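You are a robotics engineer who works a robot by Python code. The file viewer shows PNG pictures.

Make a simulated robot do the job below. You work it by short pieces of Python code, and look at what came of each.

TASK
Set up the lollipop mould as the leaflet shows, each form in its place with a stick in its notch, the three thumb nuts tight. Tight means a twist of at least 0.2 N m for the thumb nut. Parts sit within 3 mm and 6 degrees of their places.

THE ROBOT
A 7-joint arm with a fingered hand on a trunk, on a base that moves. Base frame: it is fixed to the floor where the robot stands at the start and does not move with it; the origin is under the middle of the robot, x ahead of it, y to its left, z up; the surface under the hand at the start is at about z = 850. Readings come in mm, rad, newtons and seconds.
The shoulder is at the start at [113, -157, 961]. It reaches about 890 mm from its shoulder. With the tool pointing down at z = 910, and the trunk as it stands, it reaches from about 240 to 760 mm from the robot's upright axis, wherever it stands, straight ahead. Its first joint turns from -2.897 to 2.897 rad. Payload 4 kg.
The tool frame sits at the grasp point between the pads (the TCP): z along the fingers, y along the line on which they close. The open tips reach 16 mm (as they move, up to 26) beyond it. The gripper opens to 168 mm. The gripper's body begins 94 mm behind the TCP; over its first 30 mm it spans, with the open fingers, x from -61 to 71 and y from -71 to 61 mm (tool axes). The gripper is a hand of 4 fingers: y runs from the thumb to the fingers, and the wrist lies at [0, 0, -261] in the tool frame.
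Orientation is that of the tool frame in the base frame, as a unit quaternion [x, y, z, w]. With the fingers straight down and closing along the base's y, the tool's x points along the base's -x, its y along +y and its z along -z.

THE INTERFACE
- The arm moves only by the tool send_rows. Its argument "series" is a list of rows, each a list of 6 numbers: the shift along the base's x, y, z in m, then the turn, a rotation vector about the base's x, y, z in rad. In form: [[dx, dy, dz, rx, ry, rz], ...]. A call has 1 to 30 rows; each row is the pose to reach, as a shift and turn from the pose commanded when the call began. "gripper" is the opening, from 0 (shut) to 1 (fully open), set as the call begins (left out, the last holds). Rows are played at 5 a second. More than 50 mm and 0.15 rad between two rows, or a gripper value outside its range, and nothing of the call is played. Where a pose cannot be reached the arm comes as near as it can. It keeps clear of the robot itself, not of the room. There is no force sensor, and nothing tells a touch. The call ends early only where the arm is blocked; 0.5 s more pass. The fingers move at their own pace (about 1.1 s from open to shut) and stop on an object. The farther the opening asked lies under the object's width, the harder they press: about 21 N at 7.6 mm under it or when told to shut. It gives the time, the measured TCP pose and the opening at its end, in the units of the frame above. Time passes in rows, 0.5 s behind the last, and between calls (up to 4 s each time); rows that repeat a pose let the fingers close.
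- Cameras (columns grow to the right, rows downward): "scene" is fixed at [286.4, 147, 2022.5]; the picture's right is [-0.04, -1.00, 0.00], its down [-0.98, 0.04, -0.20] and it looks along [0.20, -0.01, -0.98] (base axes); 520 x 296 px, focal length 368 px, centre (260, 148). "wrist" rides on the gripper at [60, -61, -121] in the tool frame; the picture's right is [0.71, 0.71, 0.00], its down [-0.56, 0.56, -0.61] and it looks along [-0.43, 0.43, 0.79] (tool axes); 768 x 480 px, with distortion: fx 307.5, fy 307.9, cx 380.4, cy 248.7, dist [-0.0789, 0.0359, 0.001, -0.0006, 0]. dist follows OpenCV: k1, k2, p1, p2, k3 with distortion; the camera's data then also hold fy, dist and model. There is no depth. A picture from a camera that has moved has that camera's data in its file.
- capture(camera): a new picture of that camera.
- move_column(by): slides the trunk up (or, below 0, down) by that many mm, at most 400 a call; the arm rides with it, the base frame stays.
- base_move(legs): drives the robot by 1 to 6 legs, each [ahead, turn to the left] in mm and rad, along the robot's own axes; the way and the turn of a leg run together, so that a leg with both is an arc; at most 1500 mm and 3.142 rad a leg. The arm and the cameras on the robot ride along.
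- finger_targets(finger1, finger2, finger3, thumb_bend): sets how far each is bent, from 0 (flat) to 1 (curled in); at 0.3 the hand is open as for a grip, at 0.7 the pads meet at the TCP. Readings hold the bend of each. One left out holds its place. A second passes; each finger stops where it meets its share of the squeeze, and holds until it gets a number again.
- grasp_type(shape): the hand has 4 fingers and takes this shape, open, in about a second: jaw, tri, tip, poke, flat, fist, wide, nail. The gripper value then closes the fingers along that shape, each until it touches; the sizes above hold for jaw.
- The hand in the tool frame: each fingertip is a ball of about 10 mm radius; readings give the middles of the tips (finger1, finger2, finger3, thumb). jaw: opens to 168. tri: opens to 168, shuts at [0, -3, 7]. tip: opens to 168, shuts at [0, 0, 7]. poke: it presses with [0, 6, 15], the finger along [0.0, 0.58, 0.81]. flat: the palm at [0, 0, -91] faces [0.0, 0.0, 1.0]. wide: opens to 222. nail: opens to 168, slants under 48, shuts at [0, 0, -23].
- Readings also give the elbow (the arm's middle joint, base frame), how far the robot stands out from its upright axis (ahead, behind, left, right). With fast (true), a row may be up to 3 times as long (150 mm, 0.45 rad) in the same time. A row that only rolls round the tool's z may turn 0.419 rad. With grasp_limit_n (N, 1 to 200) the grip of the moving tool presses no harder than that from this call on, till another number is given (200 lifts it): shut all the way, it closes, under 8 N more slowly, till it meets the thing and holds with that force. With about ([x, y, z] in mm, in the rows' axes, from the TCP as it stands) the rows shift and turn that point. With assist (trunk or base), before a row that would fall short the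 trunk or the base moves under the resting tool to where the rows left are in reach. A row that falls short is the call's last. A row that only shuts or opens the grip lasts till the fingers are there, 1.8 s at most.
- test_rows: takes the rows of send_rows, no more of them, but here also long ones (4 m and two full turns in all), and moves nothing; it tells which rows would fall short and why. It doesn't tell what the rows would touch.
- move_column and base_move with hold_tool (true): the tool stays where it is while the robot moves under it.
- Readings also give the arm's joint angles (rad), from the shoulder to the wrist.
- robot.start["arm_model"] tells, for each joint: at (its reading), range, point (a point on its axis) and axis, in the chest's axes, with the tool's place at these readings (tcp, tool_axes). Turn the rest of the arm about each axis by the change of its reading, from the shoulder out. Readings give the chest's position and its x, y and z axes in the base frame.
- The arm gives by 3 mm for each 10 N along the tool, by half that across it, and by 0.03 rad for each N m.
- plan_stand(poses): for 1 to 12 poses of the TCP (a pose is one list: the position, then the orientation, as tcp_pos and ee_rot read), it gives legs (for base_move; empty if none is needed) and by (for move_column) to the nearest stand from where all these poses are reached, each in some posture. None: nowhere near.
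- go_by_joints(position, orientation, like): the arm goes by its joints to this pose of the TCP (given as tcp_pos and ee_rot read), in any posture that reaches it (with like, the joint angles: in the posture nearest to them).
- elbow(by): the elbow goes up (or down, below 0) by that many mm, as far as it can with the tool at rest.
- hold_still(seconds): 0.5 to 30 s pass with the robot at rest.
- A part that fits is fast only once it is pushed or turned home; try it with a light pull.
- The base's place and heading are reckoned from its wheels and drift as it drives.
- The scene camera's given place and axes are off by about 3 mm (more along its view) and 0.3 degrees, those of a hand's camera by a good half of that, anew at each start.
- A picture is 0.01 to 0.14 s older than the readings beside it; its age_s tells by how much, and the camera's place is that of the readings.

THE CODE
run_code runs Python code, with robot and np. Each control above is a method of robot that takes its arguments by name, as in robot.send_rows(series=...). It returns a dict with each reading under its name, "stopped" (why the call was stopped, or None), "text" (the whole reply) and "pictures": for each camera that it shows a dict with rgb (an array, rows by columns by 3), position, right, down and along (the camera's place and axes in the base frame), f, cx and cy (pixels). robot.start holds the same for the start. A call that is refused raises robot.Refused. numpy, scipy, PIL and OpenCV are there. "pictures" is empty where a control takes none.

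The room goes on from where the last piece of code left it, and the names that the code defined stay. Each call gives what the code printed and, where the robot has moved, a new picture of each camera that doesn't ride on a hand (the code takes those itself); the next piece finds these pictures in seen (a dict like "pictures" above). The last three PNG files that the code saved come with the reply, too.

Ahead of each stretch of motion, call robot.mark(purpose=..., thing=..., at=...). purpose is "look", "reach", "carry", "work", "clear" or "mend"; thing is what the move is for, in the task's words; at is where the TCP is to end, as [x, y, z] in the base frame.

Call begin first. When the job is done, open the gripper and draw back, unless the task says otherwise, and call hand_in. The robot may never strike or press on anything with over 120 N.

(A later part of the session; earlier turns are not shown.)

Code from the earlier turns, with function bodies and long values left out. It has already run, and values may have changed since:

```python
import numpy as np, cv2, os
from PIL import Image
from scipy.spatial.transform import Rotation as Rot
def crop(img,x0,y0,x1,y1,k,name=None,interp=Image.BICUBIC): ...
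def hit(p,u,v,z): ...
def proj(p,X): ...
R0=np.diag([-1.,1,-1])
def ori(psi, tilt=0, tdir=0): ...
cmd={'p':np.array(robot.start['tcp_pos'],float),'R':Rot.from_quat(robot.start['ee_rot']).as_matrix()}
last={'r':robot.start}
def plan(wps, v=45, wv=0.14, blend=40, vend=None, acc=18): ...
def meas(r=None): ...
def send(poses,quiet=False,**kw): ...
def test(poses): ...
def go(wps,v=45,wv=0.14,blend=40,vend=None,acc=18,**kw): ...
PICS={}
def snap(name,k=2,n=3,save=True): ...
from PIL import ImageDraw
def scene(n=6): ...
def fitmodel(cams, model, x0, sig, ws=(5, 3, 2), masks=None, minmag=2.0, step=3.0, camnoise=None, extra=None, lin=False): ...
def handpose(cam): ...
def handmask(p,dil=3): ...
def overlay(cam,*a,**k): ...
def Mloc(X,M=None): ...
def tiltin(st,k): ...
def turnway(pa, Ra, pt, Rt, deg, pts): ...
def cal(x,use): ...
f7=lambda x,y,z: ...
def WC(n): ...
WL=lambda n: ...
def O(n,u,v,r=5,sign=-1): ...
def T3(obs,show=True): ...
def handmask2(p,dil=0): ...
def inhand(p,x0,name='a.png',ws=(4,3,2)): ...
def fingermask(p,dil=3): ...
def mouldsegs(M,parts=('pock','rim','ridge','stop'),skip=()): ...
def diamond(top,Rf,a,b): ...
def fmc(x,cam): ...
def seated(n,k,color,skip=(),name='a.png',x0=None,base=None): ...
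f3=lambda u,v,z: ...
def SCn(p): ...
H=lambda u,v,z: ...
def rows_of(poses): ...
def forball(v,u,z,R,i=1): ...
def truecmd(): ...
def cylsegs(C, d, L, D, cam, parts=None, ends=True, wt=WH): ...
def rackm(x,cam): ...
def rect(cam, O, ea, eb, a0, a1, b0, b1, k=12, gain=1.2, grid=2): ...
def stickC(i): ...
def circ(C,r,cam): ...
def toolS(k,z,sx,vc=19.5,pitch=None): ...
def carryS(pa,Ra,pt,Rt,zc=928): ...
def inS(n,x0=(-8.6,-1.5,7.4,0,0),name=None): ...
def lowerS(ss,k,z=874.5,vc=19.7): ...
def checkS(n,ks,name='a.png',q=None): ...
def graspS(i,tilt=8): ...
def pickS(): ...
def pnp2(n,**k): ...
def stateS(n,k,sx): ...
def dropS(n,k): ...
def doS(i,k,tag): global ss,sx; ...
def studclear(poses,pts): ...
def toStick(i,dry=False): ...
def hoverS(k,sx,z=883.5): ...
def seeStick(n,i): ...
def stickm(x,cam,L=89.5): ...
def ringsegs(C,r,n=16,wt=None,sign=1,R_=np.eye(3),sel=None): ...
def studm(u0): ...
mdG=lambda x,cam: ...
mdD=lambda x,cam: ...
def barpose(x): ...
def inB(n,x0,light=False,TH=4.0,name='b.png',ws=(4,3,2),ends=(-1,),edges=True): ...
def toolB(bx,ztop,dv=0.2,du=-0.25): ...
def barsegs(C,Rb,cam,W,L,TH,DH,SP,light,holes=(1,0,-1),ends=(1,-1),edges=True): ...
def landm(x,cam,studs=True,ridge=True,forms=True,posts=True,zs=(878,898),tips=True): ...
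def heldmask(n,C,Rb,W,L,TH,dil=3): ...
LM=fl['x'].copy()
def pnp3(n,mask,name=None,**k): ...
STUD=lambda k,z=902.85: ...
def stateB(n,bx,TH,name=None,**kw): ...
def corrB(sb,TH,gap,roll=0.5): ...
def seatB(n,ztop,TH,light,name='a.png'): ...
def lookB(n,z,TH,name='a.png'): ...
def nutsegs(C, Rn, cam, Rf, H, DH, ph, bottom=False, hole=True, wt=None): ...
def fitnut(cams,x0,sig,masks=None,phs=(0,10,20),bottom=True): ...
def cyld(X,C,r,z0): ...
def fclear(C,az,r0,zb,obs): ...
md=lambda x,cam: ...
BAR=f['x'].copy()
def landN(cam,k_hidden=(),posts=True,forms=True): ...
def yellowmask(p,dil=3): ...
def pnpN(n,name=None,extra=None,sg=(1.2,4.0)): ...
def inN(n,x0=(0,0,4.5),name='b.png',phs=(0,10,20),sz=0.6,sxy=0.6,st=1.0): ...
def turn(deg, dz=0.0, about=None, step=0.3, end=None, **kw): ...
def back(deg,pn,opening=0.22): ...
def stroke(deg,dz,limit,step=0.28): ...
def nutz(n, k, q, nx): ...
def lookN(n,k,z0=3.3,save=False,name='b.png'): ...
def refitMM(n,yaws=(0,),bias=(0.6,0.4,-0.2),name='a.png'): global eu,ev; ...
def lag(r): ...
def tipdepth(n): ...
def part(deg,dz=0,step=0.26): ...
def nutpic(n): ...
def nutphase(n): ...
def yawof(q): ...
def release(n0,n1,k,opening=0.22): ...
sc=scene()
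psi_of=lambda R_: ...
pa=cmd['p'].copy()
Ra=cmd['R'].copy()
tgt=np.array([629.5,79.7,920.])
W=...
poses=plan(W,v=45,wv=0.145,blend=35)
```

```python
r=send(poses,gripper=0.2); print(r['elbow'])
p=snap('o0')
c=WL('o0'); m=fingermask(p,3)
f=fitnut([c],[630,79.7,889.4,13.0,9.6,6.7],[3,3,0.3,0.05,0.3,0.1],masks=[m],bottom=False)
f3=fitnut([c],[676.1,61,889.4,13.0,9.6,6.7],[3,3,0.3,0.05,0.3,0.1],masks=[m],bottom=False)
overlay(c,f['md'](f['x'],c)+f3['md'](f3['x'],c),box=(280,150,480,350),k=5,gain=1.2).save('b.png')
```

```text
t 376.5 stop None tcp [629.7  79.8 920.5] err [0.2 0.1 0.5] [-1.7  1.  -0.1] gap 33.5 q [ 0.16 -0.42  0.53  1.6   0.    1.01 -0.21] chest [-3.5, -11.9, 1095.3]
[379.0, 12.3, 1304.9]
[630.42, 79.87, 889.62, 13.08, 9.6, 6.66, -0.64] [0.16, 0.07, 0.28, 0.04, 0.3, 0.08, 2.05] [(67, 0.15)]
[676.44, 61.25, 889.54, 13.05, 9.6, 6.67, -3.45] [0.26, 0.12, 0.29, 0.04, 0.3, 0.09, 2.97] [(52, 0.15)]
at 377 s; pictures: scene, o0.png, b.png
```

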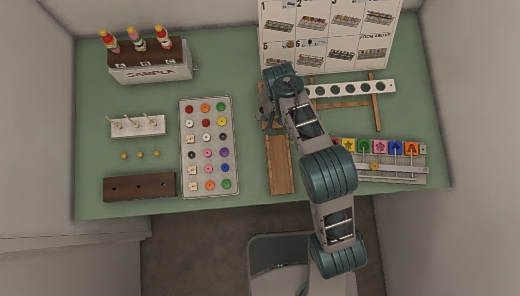

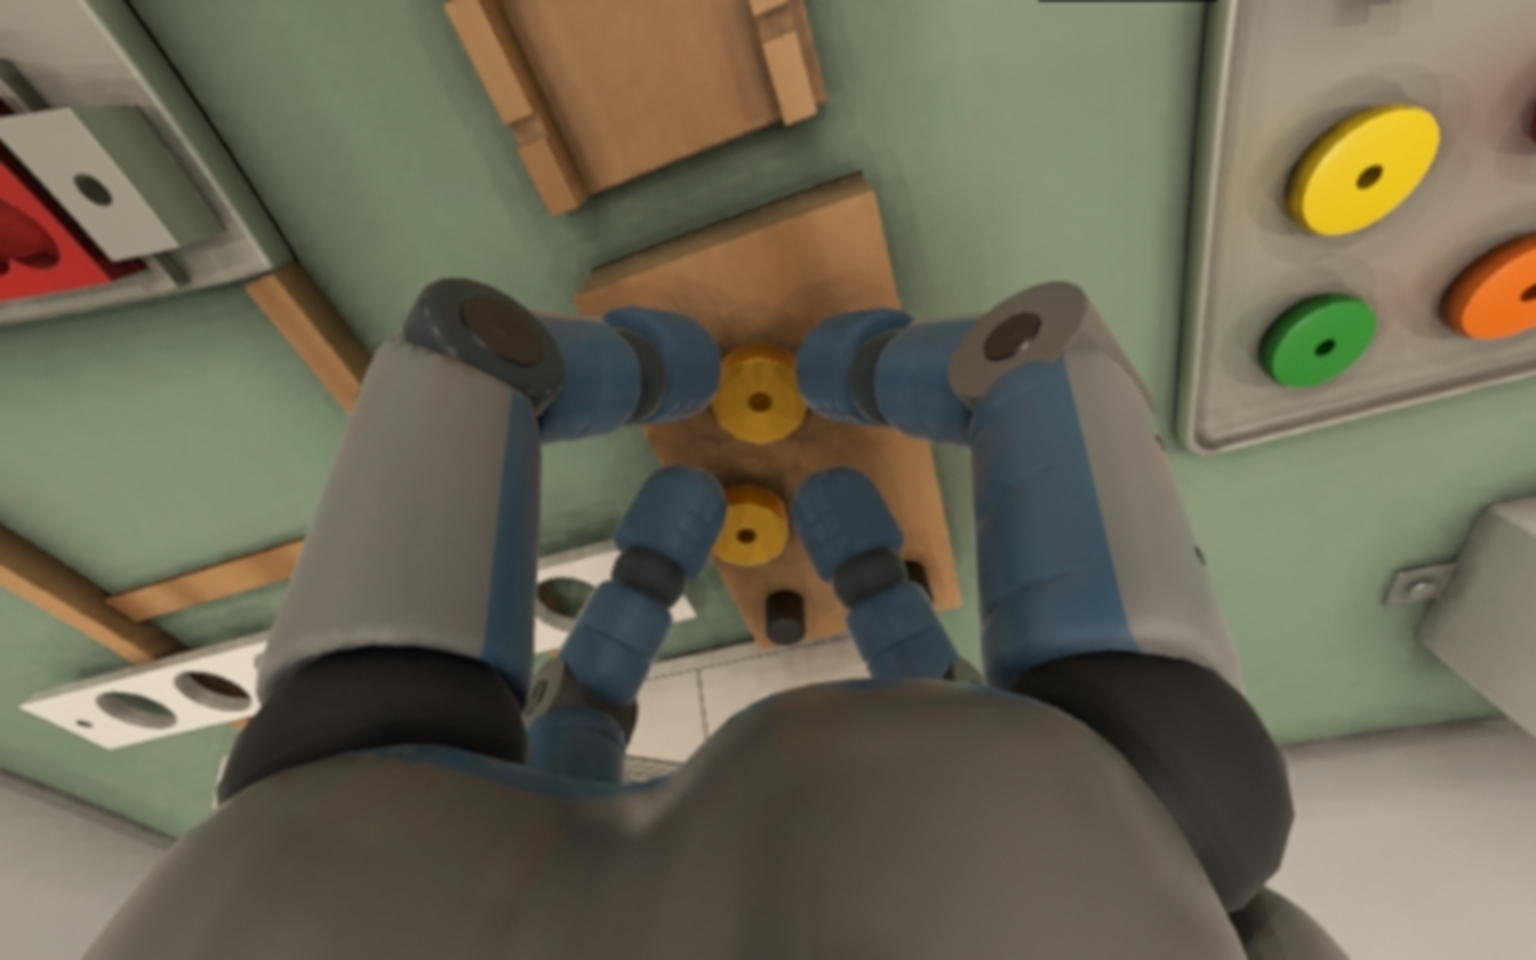

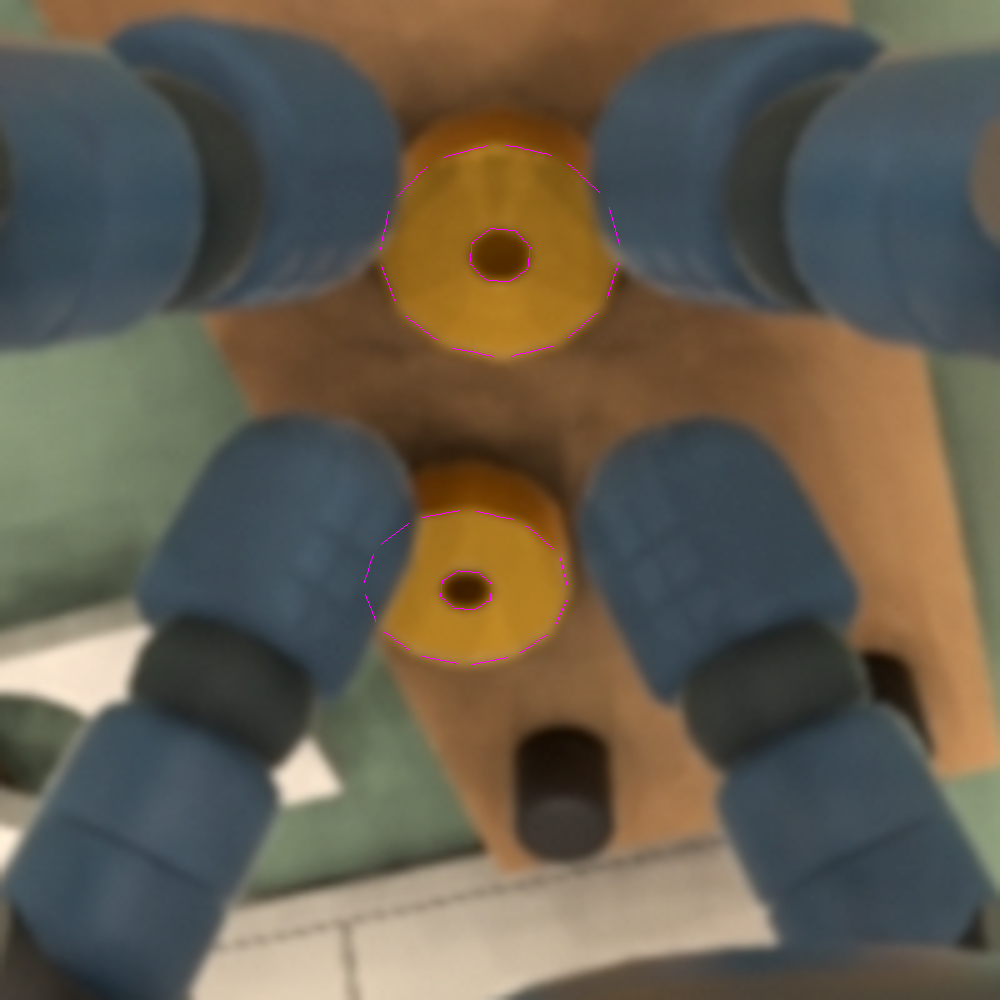

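```python
r=go([([629.8,79.8,892.4],ori(-61))],v=20,vend=4)
r=stroke(0,0,10)
p=snap('o1',save=False); nx=inN('o1',(0,0,3.5),sxy=1.0,sz=1.0); print(meas()[0])
```

```text
t 377.7 stop None tcp [628.9  79.6 893.9] err [-0.9 -0.2  1.5] [-0.7  2.7  3. ] gap 33.8 q [ 0.17 -0.43  0.58  1.63  0.    0.94 -0.23] chest [-3.7, -12.0, 1095.3]
25.4 [[21.1, -0.3, 6.0], [0.3, 21.0, 6.7], [-20.0, 0.3, 6.1], [-0.3, -20.4, 5.6]]
o1 nut in hand [0.53, 0.26, 2.56, 0.42, -0.0, -1.69] [0.23, 0.25, 0.52, 0.64, 0.6, 1.74] [(81, 0.11)] 52
[629.   79.8 893.4]
at 379 s; pictures: scene, b.png
```

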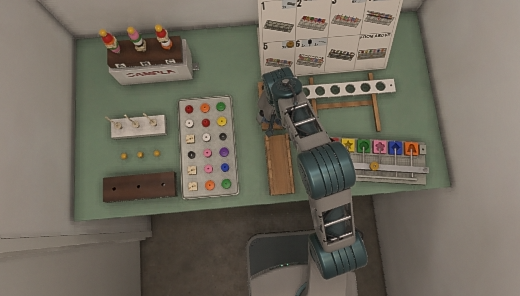

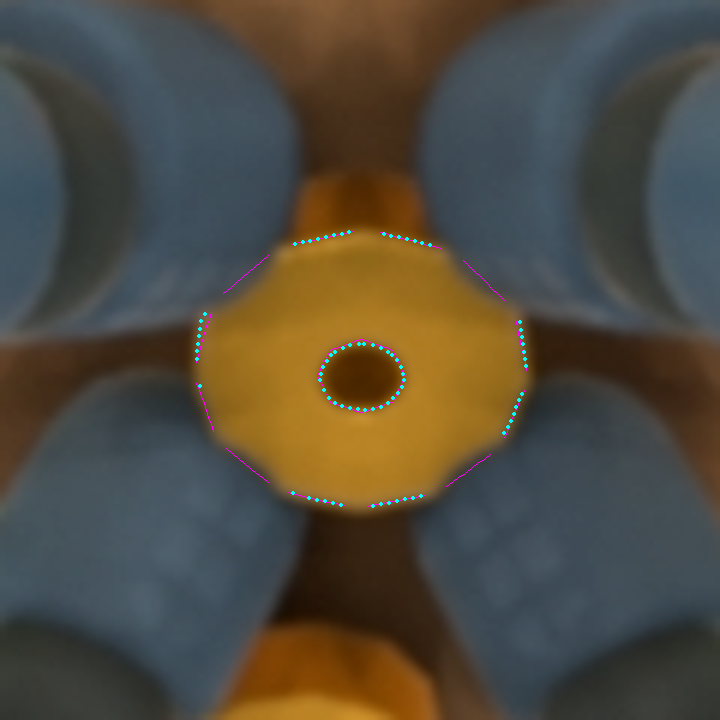

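```python
S1=STUD(1); pa=cmd['p'].copy(); Ra=cmd['R'].copy()
robot.mark(purpose='carry',thing='second thumb nut to the left stud',at=[float(S1[0]),float(S1[1]),911.5])
Rt=ori(60); off=Rt@np.array([0.5,0.25,0]); tgt=np.array([S1[0]-0.5,S1[1]-0.1,925.])-off*[1,1,0]
W=turnway(pa,Ra,tgt,Rt,121,[(0.0,pa+[0,0,45]),(0.5,(pa+tgt)/2*[1,1,0]+[0,0,950]),(0.99,tgt+[0,0,22]),(1,tgt)])
r=go(W,v=40,wv=0.145,blend=28,acc=10,vend=6); print(r['elbow'],r['fingertips'])
p=snap('o2'); nx=inN('o2',(0.5,0.25,2.8),sxy=1.0,sz=1.0); q=pnpN('o2','a.png')
```

```text
t 383.6 stop None tcp [463.7 -56.4 925.6] err [-0.5 -1.9  0.6] [ 5.5 -1.5  0. ] gap 24.7 q [ 0.74 -0.96  0.08  2.24 -0.    0.82 -2.39] chest [-3.5, -12.0, 1095.5]
[237.8, -109.6, 1356.2] [[21.1, -0.3, 6.0], [0.3, 21.0, 6.7], [-20.0, 0.3, 6.1], [-0.3, -20.4, 5.6]]
o2 nut in hand [-0.14, 0.94, 3.88, 0.54, -0.23, -1.83] [0.23, 0.26, 0.53, 0.65, 0.59, 1.77] [(76, 0.08)] 58
o2 [(249, 0.28)] hand-cmd [-1.09 -0.55  1.09] [  0.9 -17.4   1.4] hand in mould [-0.88, 157.45, 926.09]
at 384 s; pictures: scene, o2.png, b.png, a.png
```

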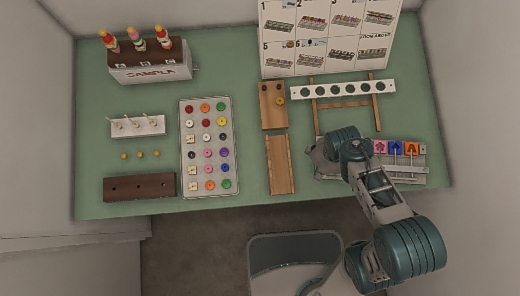

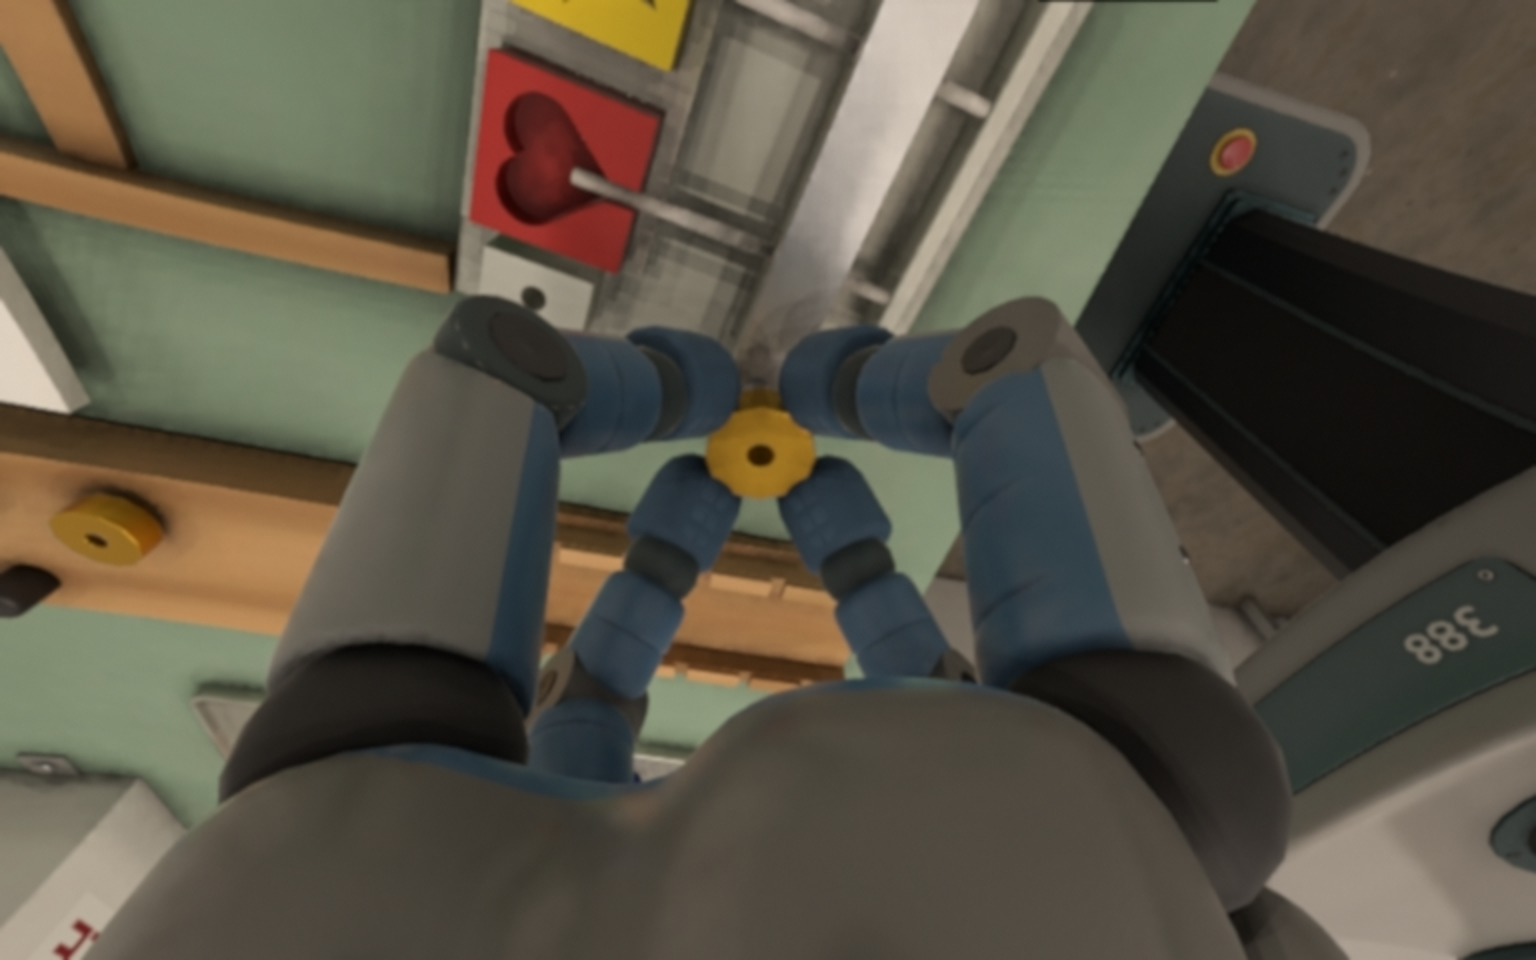

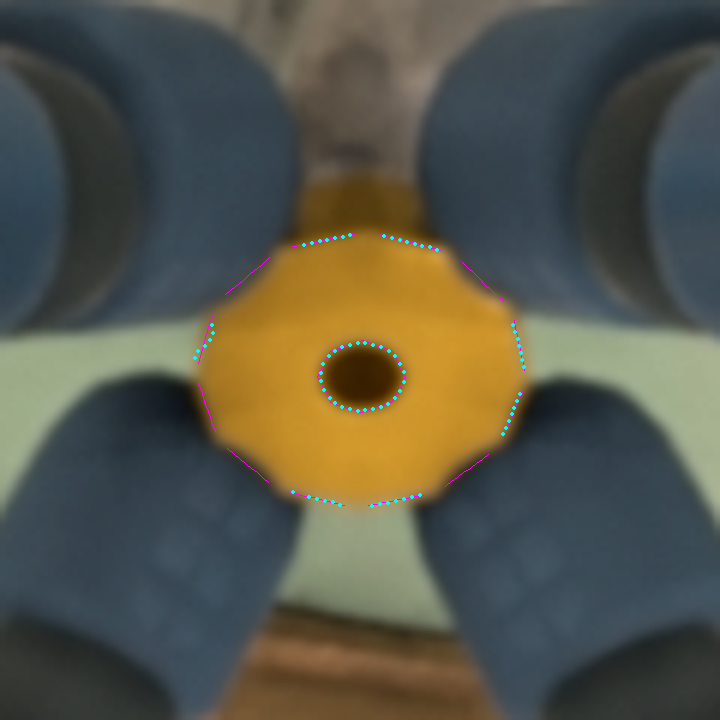

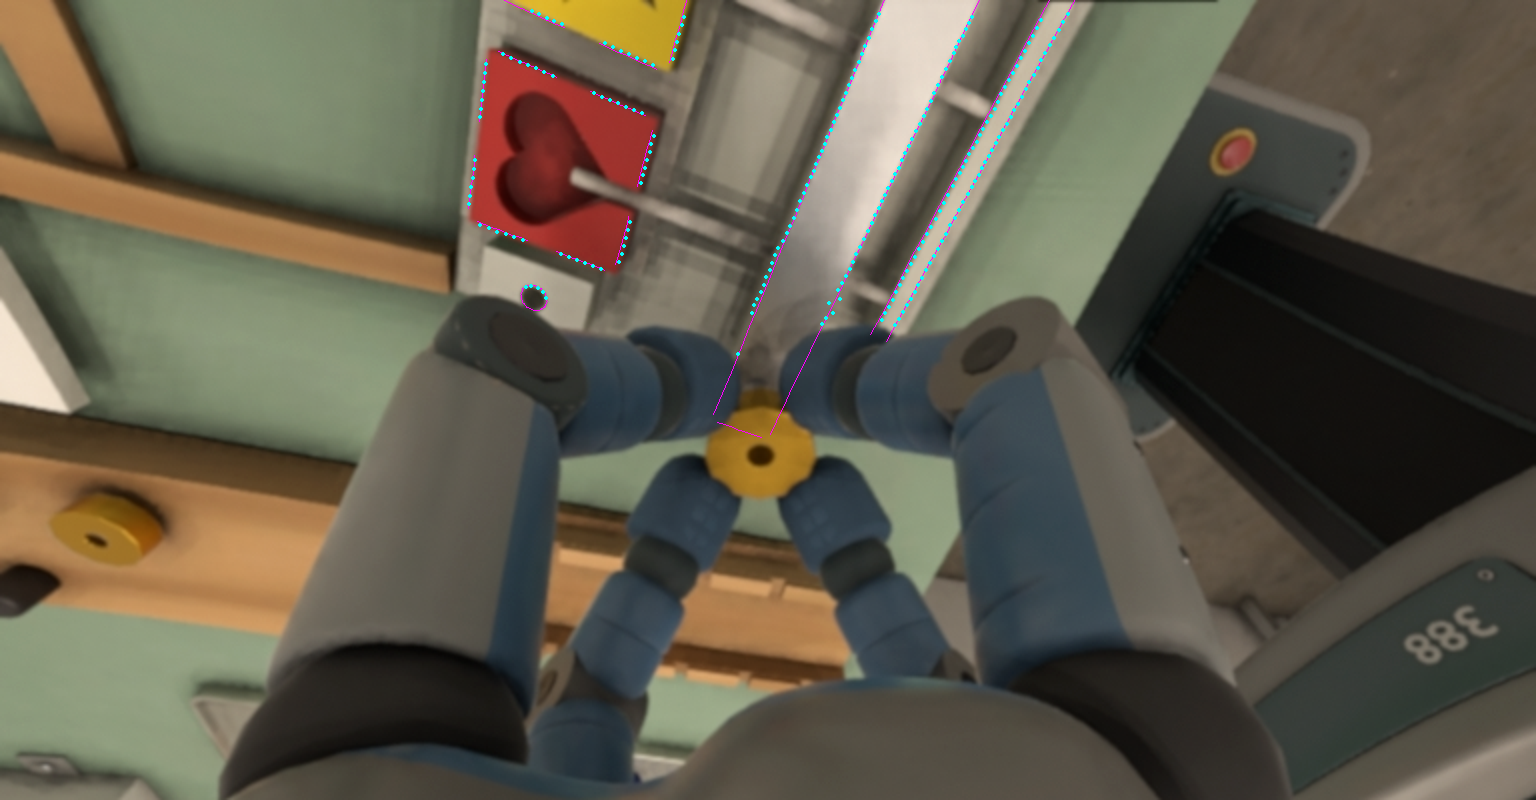

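```python
def pnpN(n,name=None,extra=None,sg=(1.2,4.0),ws=(3,2.5,2)):
    c=WL(n); S=landN(c); mask=handmask(PICS[n],2)|yellowmask(PICS[n])
    if extra is not None: mask=mask|extra
    q=fitmodel([c],lambda x,cam:S,[0],[1],ws=ws,masks=[mask],minmag=1.0,step=4,camnoise=sg)
    if name: overlay(q['cams'][0],S,E=q['E'][0],box=(0,0,768,400),k=2,gain=1.1).save(name)
    tp,tR=handpose(q['cams'][0]); q['tp'],q['tR']=tp,tR
    print(n,q['rms'],'hand-cmd',(tp-PICS[n]['cmd'][0]).round(2),(1000*Rot.from_matrix(tR@PICS[n]['cmd'][1].T).as_rotvec()).round(1),'hand in mould',Mloc(tp).round(2).tolist())
    return q
for ws in [(6,4,3,2),(8,5,3,2,2)]:
    for sg in [(1.2,4.0),(3,4.0)]: q=pnpN('o2',None,ws=ws,sg=sg)
overlay(q['cams'][0],landN(q['cams'][0])+cylsegs(STUD(1,889.6),3,11,q['cams'][0]) if False else landN(q['cams'][0]),E=q['E'][0],box=(200,0,560,260),k=4,gain=1.2).save('a.png')
print(LM,BAR)
```

```text
o2 [(249, 0.28)] hand-cmd [-1.09 -0.55  1.09] [  0.9 -17.4   1.4] hand in mould [-0.88, 157.45, 926.09]
o2 [(249, 0.27)] hand-cmd [-1.15 -0.53  1.04] [  0.  -18.3   1.7] hand in mould [-0.94, 157.46, 926.04]
o2 [(249, 0.28)] hand-cmd [-1.09 -0.55  1.09] [  0.9 -17.4   1.4] hand in mould [-0.88, 157.45, 926.09]
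o2 [(249, 0.27)] hand-cmd [-1.15 -0.53  1.04] [  0.  -18.3   1.7] hand in mould [-0.94, 157.46, 926.04]
[ 4.69203910e-01 -1.94763087e-01  4.90641507e-01  4.33142387e-02
 -1.36414955e-01  2.18699306e-01  5.86591014e-01 -1.45088770e-02
  1.65853612e-01  7.53746348e-02  5.72692454e-01  1.20866023e-01
  8.78819355e+02  6.71514579e+01  1.59864912e+02  6.71865748e+01
 -1.60257840e+02  8.78693795e+02  7.21388290e+00  3.98059686e+01
 -1.31752141e-01  1.58070989e+02 -2.77471999e-01 -1.56182365e-01
 -1.01696913e-01 -7.03964596e-02 -1.07143507e-01  2.25101480e-01] [-3.02087323e-02  1.26672433e-01  8.89601190e+02 -6.58489829e-02
 -2.95946685e-01  2.99793300e-02]
at 384 s; pictures: a.png
```

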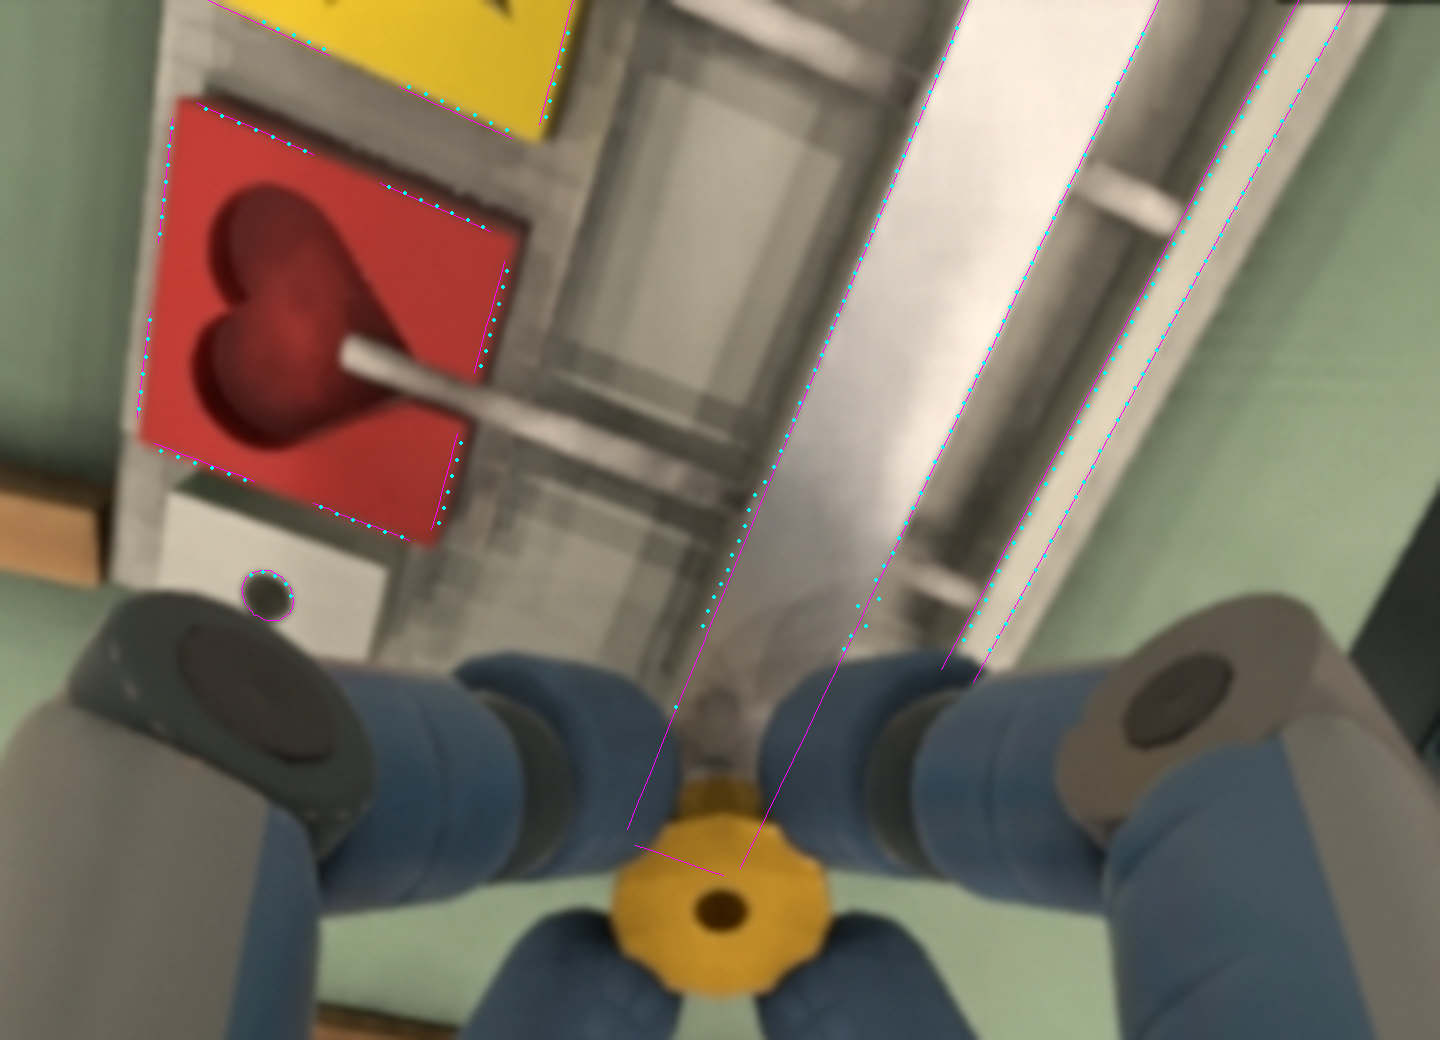

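```python
def studview(n,k,cams,box=(360,160,400,205),K=20,name='a.png'):
    a=PICS[n]['rgb'][box[1]:box[3],box[0]:box[2]].astype(float); lo,hi=np.percentile(a,[2,99.8]); a=np.clip((a-lo)*255/(hi-lo),0,255).astype(np.uint8)
    im0=Image.fromarray(a).resize((a.shape[1]*K,a.shape[0]*K),Image.BICUBIC); im=im0.copy(); d=ImageDraw.Draw(im)
    t=np.linspace(0,2*np.pi,40)
    for c,col in zip(cams,[(255,0,255),(0,255,255),(255,255,0)]):
        for z,r_ in[(889.6,3.0),(902.85,1.95),(901.8,3.0)]:
            uv=(proj(c,STUD(k,z)+r_*np.c_[np.cos(t),np.sin(t),0*t])+0.5-box[:2])*K; d.line([tuple(x) for x in uv],fill=col)
    o=Image.new('RGB',(im.width*2,im.height)); o.paste(im0,(0,0)); o.paste(im,(im.width,0)); o.save(name)
studview('o2',1,[q['cams'][0],WC('o2')])
nxm=np.array([0.2,0.6,3.2])
for tp,tR in[(q['tp'],q['tR']),handpose(WC('o2'))]: print(tp+tR@nxm-STUD(1),tp+tR@(nxm+[0,0,15])-STUD(1))
r=robot.capture(camera='wrist'); print(r['tcp_pos'] if 'tcp_pos' in r else r.keys())
```

```text
[-1.74571998 -0.20104659 19.98237176] [-1.47195727 -0.20055497  4.98487017]
[-0.83113144 -0.31746624 19.15988228] [-0.81685665 -0.26419022  4.15998368]
dict_keys(['stopped', 'text', 'taken', 'pictures'])
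at 384 s; pictures: a.png
```

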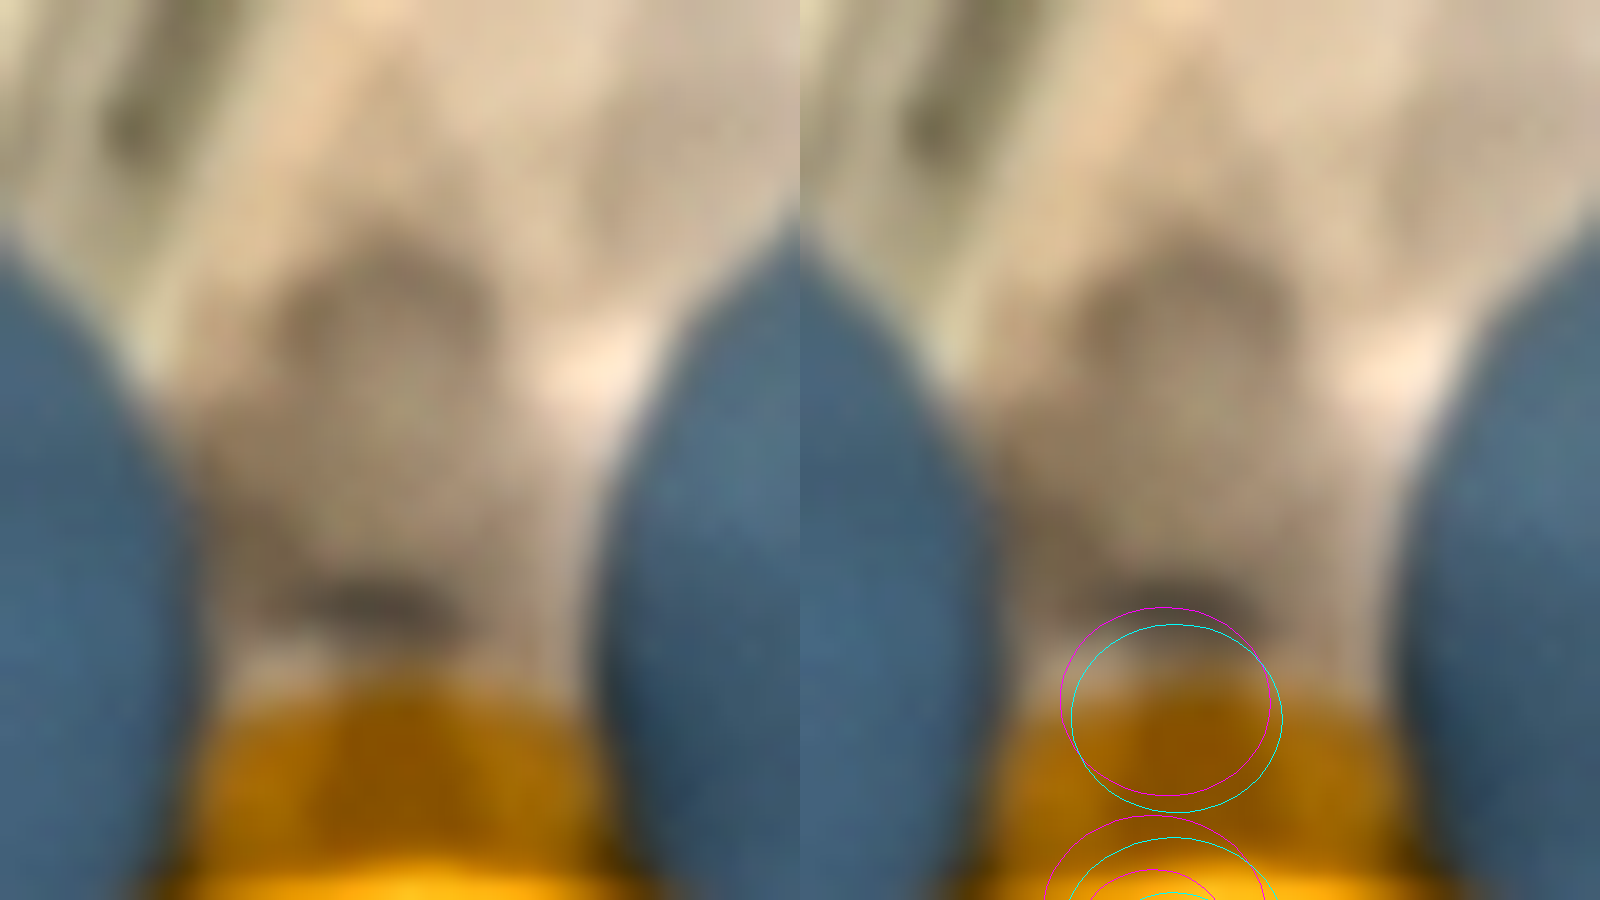

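```python
r=go([(cmd['p']+[0.8,0.25,-3],cmd['R']),(cmd['p']+[0.8,0.25,-10.5],cmd['R'])],v=5,blend=2,vend=2); print(r['fingertips'])
q,nx=lookN('o3',1,z0=3.2); print(q['tp']+q['tR']@nx[:3]-STUD(1))
```

```text
t 384.5 stop None tcp [466.1 -56.7 914.4] err [ 1.1 -2.4 -0.1] [ 5.5 -1.5  0. ] gap 24.7 q [ 0.74 -0.95  0.11  2.25 -0.    0.78 -2.39] chest [-3.5, -12.1, 1095.5]
[[21.1, -0.3, 6.0], [0.3, 21.0, 6.7], [-20.0, 0.3, 6.1], [-0.3, -20.4, 5.6]]
o3 nut in hand [0.1, 0.68, 3.36, 0.54, 0.15, 27.76] [0.25, 0.28, 0.56, 0.66, 0.61, 1.86] [(74, 0.09)] 55
o3 [(230, 0.2)] hand-cmd [-0.88 -1.12  1.43] [  5.5 -16.    0.8] hand in mould [0.16, 157.25, 915.93]
   nut top z, miss (np.float64(912.24), 0.77) phase in room 27.8 in hand 27.8
[-0.69997216 -0.39330461  9.7106227 ]
at 384 s; pictures: scene, b.png
```

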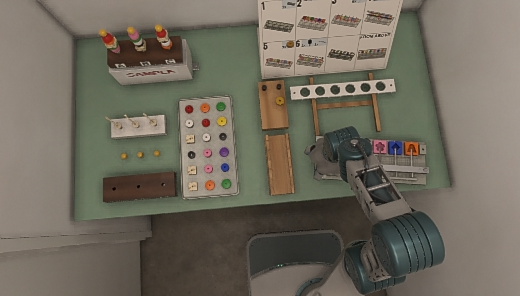

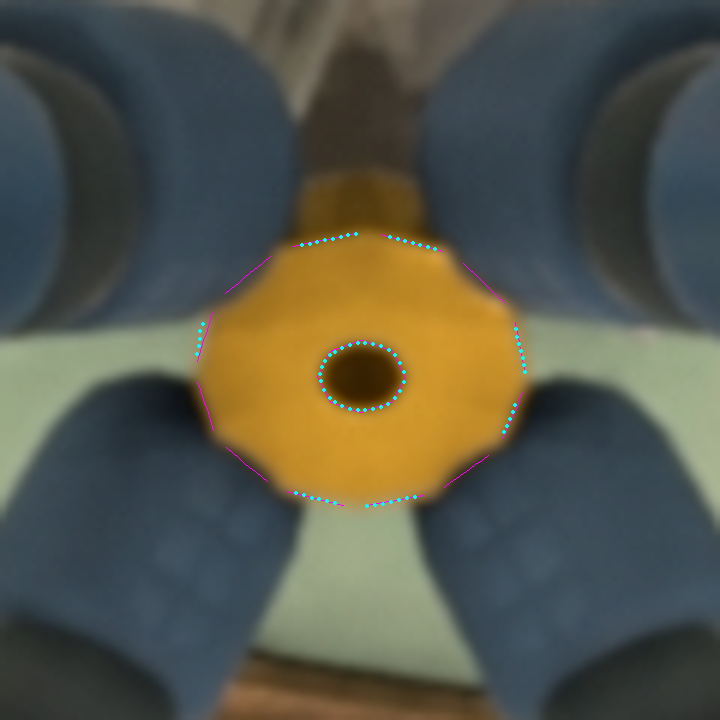

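```python
r=go([(cmd['p']*[1,1,0]+[0,0.2,910.8],cmd['R'])],v=3,vend=2); print(r['fingertips'])
q,nx=lookN('o4',1,z0=3.2)
def spin(deg,pn,step=0.3,**kw):
    poses=turn(deg,0,None,step=step); n=len(poses); p0=cmd['p'].copy()
    poses=[(p0+(pn-p0)*(i+1)/n,R_) for i,(p_,R_) in enumerate(poses)]
    r=send(poses,**kw); T=np.array(r['fingertips']); print('lag',round(lag(r),1),'tips r',np.hypot(T[:,0],T[:,1]).round(1),'z',T[:,2],'elbow',r['elbow']); return r
```

```text
t 385.0 stop None tcp [465.8 -54.9 911.2] err [ 0.8 -0.8  0.4] [ 1.7  1.  -1.7] gap 24.5 q [ 0.74 -0.95  0.12  2.25 -0.    0.77 -2.39] chest [-3.7, -12.3, 1095.6]
[[21.1, -0.3, 6.0], [0.3, 21.0, 6.7], [-20.0, 0.3, 6.1], [-0.3, -20.4, 5.6]]
o4 nut in hand [0.16, 0.8, 3.65, 0.26, -0.11, -1.81] [0.22, 0.24, 0.5, 0.64, 0.59, 1.71] [(77, 0.07)] 62
o4 [(254, 0.27)] hand-cmd [-1.09 -1.38  1.66] [ -0.4 -14.1   1.1] hand in mould [-0.04, 157.16, 912.46]
   nut top z, miss (np.float64(908.5), 1.13) phase in room 28.3 in hand 28.2
at 385 s; pictures: scene, b.png
```

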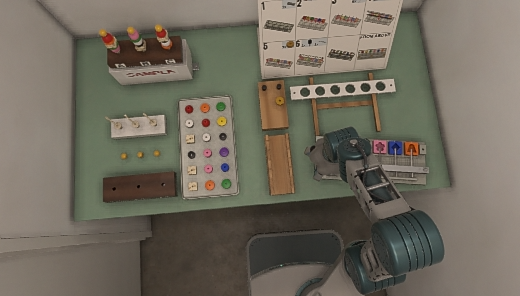

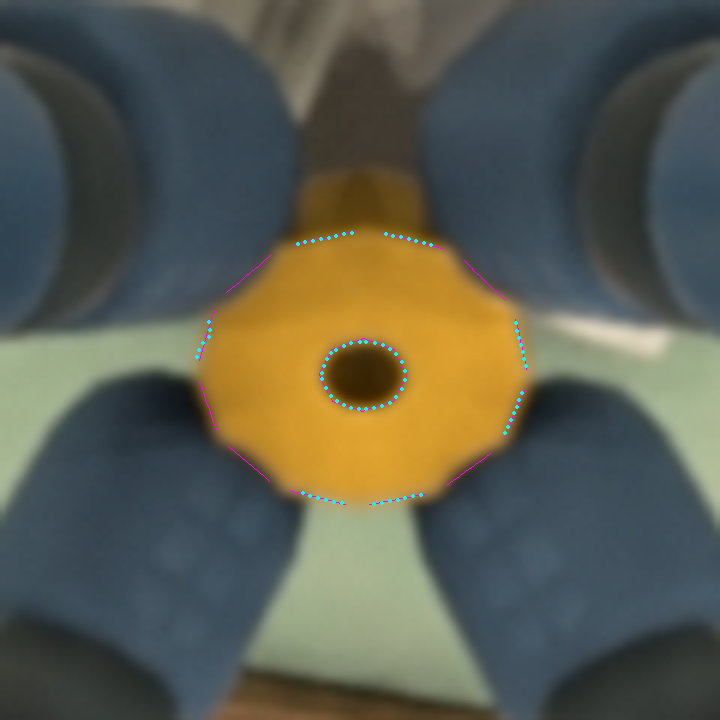

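```python
def bore(n,g=2.2): return crop(np.clip(PICS[n]['rgb']*g,0,255).astype(np.uint8),366,214,394,240,11)
L=[bore(n) for n in ['n5','n6','n7','o3','o4']]
o=Image.new('RGB',(sum(i.width for i in L),L[0].height)); x=0
for i in L: o.paste(i,(x,0)); x+=i.width
o.save('a.png')
for n in ['n6','n7','n19','n24','n29']: pnpN(n)
```

```text
n6 [(170, 1.09)] hand-cmd [ 0.27 -0.06  3.36] [0.5 1.8 0.9] hand in mould [0.44, -4.7, 914.71]
n7 [(187, 1.05)] hand-cmd [1.54 2.3  0.53] [-3.   6.3 -8.8] hand in mould [2.05, -1.38, 911.88]
n19 [(294, 0.23)] hand-cmd [ 0.51 -0.05  0.42] [ 2.3  8.2 10.5] hand in mould [-0.03, -0.71, 911.12]
n24 [(296, 0.23)] hand-cmd [ 0.07 -0.47  0.51] [5.7 7.7 5.9] hand in mould [-0.27, -0.76, 910.71]
n29 [(359, 0.2)] hand-cmd [ 0.82  0.13 -0.97] [ 5.6  2.9 11.5] hand in mould [0.41, -0.08, 909.23]
at 385 s; pictures: a.png
```

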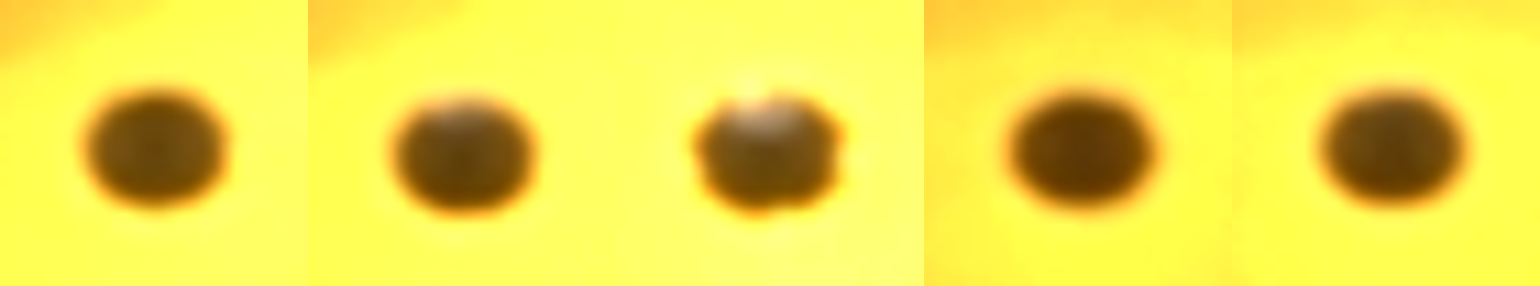

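```python
robot.mark(purpose='work',thing='screw the left thumb nut down',at=[float(S1[0]),float(S1[1]),910.5])
p0=cmd['p'].copy(); pn=STUD(1,910.5)+[-0.2,0,0]
poses=turn(-300,0,None,step=0.3); n=len(poses)
poses=[(p0+(pn-p0)*(i+1)/n+[0,0,-0.7*min(1,(i+1)/2)*(1-(i+1)/n)],R_) for i,(p_,R_) in enumerate(poses)]
print(test(poses))
r=send(poses); T=np.array(r['fingertips']); print('lag',round(lag(r),1),'tips r',np.hypot(T[:,0],T[:,1]).round(1),'z',T[:,2],'elbow',r['elbow'])
q,nx=lookN('o5',1,z0=3.0); bore('o5').save('a.png')
```

```text
every row is in reach
fingertips at the last pose, as now bent (base frame): [[475.0, -73.0, 904.0], [446.0, -66.0, 905.0], [454.0, -38.0, 905.0], [481.0, -45.0, 904.0]]
t 389.2 stop None tcp [463.9 -54.8 910.3] err [-0.2 -0.1 -0.2] [-0.7  2.7  1.7] gap 26.3 q [ 0.04  0.14 -0.04  2.44  0.    0.74  2.45] chest [-3.5, -12.1, 1095.7]
lag 1.7 tips r [19.6 21.  20.  20.3] z [5.9 6.7 6.1 4.7] elbow [251.2, -19.9, 1362.1]
o5 nut in hand [-0.07, 0.41, 3.52, -0.25, -0.65, 34.2] [0.34, 0.34, 0.71, 0.67, 0.71, 1.39] [(80, 0.38)] 23
o5 [(301, 0.31)] hand-cmd [0.95 0.43 1.21] [ 5.1 -2.4 -2.9] hand in mould [0.9, 158.43, 911.71]
   nut top z, miss (np.float64(907.78), 0.39) phase in room 4.0 in hand 4.2
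at 389 s; pictures: scene, b.png, a.png
```

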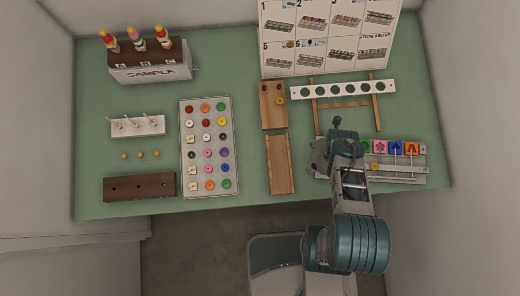

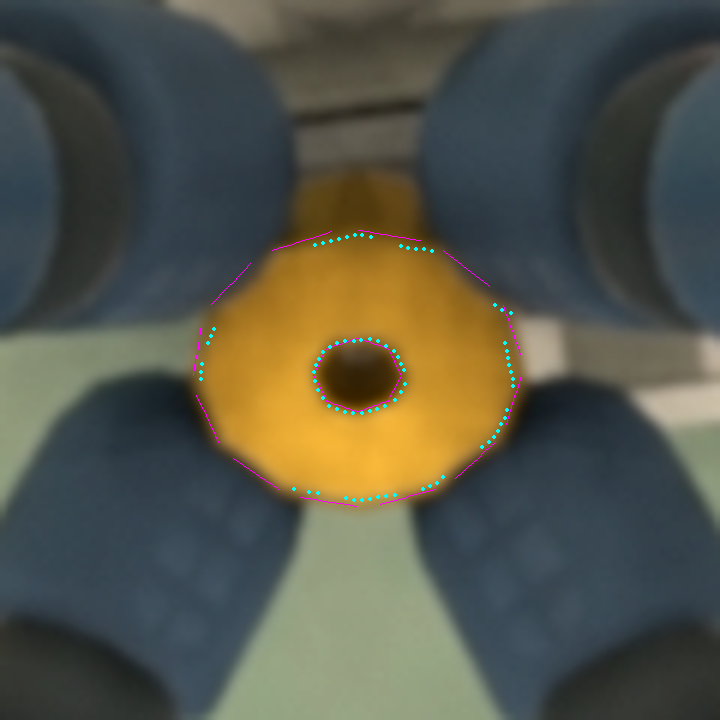

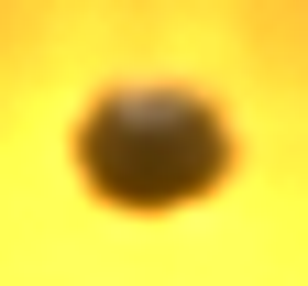

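```python
def cycle(k,pa,pb,n,deg=300,limit=8,backdeg=300,z0=4.0):
    back(backdeg,pa); stroke(0,0,limit); r=spin(-deg,pb); q,nx=lookN(n,k,z0=z0); print('depth',tipdepth(n)); return q,nx
PA=STUD(1,910.0)+[0.6,0.6,0]; PB=STUD(1,910.3)+[-0.6,-0.2,0]
q,nx=cycle(1,PA,PB,'o6'); nutpic('o6').save('a.png')
```

```text
t 393.7 stop None tcp [464.4 -55.3 909.3] err [-0.5 -1.2 -0.7] [-0.3  4.5 10. ] gap 37.5 q [ 0.73 -0.94  0.12  2.25  0.    0.77 -2.4 ] chest [-3.2, -13.9, 1095.7]
[[28.4, 0.1, 6.3], [-0.3, 27.6, 6.4], [-27.8, -0.5, 5.8], [-1.0, -27.8, 6.9]]
22.5 [[23.5, -0.2, 6.7], [0.2, 22.0, 6.8], [-18.8, -0.1, 8.1], [-0.1, -20.9, 6.9]]
t 399.1 stop None tcp [462.7 -55.4 909.2] err [-1.  -0.5 -1.1] [ 1.   1.7 -6.2] gap 20.8 q [ 0.04  0.14 -0.04  2.44  0.    0.73  2.46] chest [-3.1, -13.6, 1096.0]
lag -6.2 tips r [21.1 19.9 18.6 19. ] z [5.9 7.  6.6 6.5] elbow [249.6, -17.2, 1358.3]
o6 nut in hand [-0.27, 1.57, 4.68, 0.18, 0.6, 12.56] [0.33, 0.35, 0.72, 0.7, 0.73, 1.73] [(75, 0.54)] 18
o6 [(305, 0.3)] hand-cmd [ 1.11  1.19 -0.38] [  3.   -1.4 -10.1] hand in mould [0.59, 158.96, 909.92]
   nut top z, miss (np.float64(906.84), 0.19) phase in room 12.0 in hand 12.6
depth 6.6
at 399 s; pictures: scene, b.png, a.png
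```

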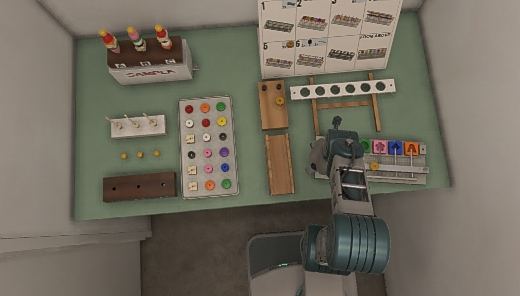

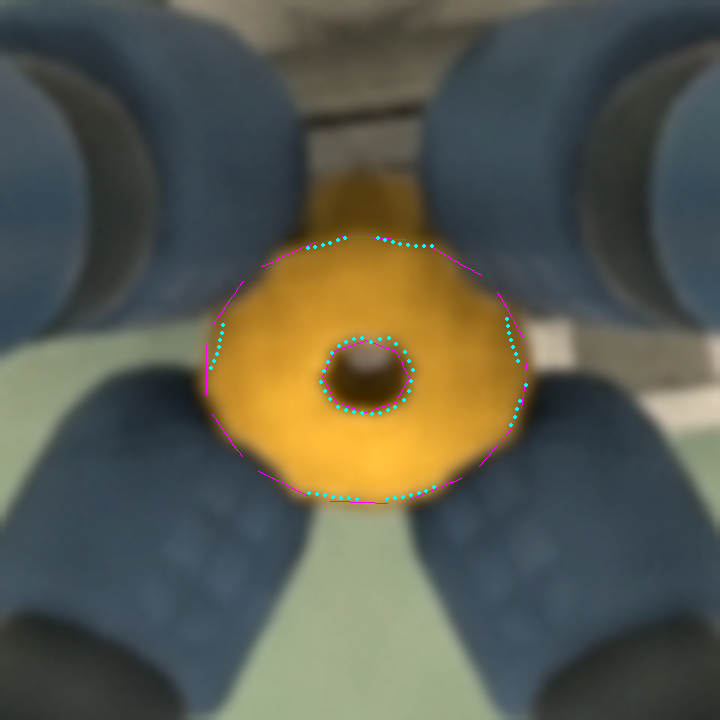

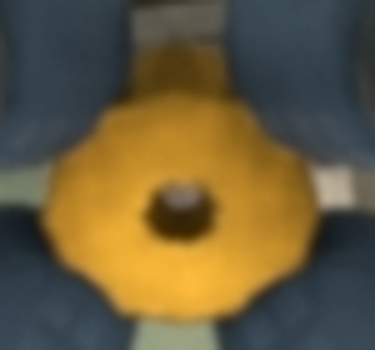

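```python
PA=STUD(1,910.3)+[0.0,-0.6,0]; PB=STUD(1,910.5)+[-0.9,-0.9,0]
q,nx=cycle(1,PA,PB,'o7',z0=4.5); nutpic('o7').save('a.png')
```

```text
t 403.5 stop None tcp [464.7 -56.3 910.4] err [ 0.4 -1.   0.1] [2.5 3.7 0. ] gap 36.8 q [ 0.74 -0.94  0.12  2.25 -0.    0.78 -2.4 ] chest [-3.2, -14.0, 1095.9]
[[28.1, 0.0, 5.7], [-0.2, 28.3, 6.9], [-28.0, 0.1, 5.7], [0.5, -27.6, 6.9]]
20.1 [[20.1, -0.1, 7.2], [0.8, 20.9, 6.8], [-20.1, 0.3, 6.3], [0.0, -18.2, 6.7]]
t 408.8 stop None tcp [465.  -55.7 909.5] err [ 1.6 -0.1 -1. ] [-2.  -3.5 -4.5] gap 20.4 q [ 0.04  0.15 -0.04  2.45  0.    0.73  2.46] chest [-4.0, -11.6, 1096.5]
lag -4.5 tips r [20.2 19.7 20.1 18.2] z [6.4 5.6 6.3 6.7] elbow [248.9, -18.9, 1357.6]
o7 nut in hand [-1.34, 1.47, 5.58, 1.41, 0.92, 29.05] [0.29, 0.32, 0.64, 0.71, 0.64, 2.24] [(71, 0.27)] 27
o7 [(311, 0.29)] hand-cmd [ 1.77  1.   -0.54] [ 1.6 -5.6 -9.2] hand in mould [1.05, 158.12, 909.96]
   nut top z, miss (np.float64(906.1), 0.24) phase in room 28.5 in hand 29.1
depth 5.9
at 409 s; pictures: scene, b.png, a.png
```

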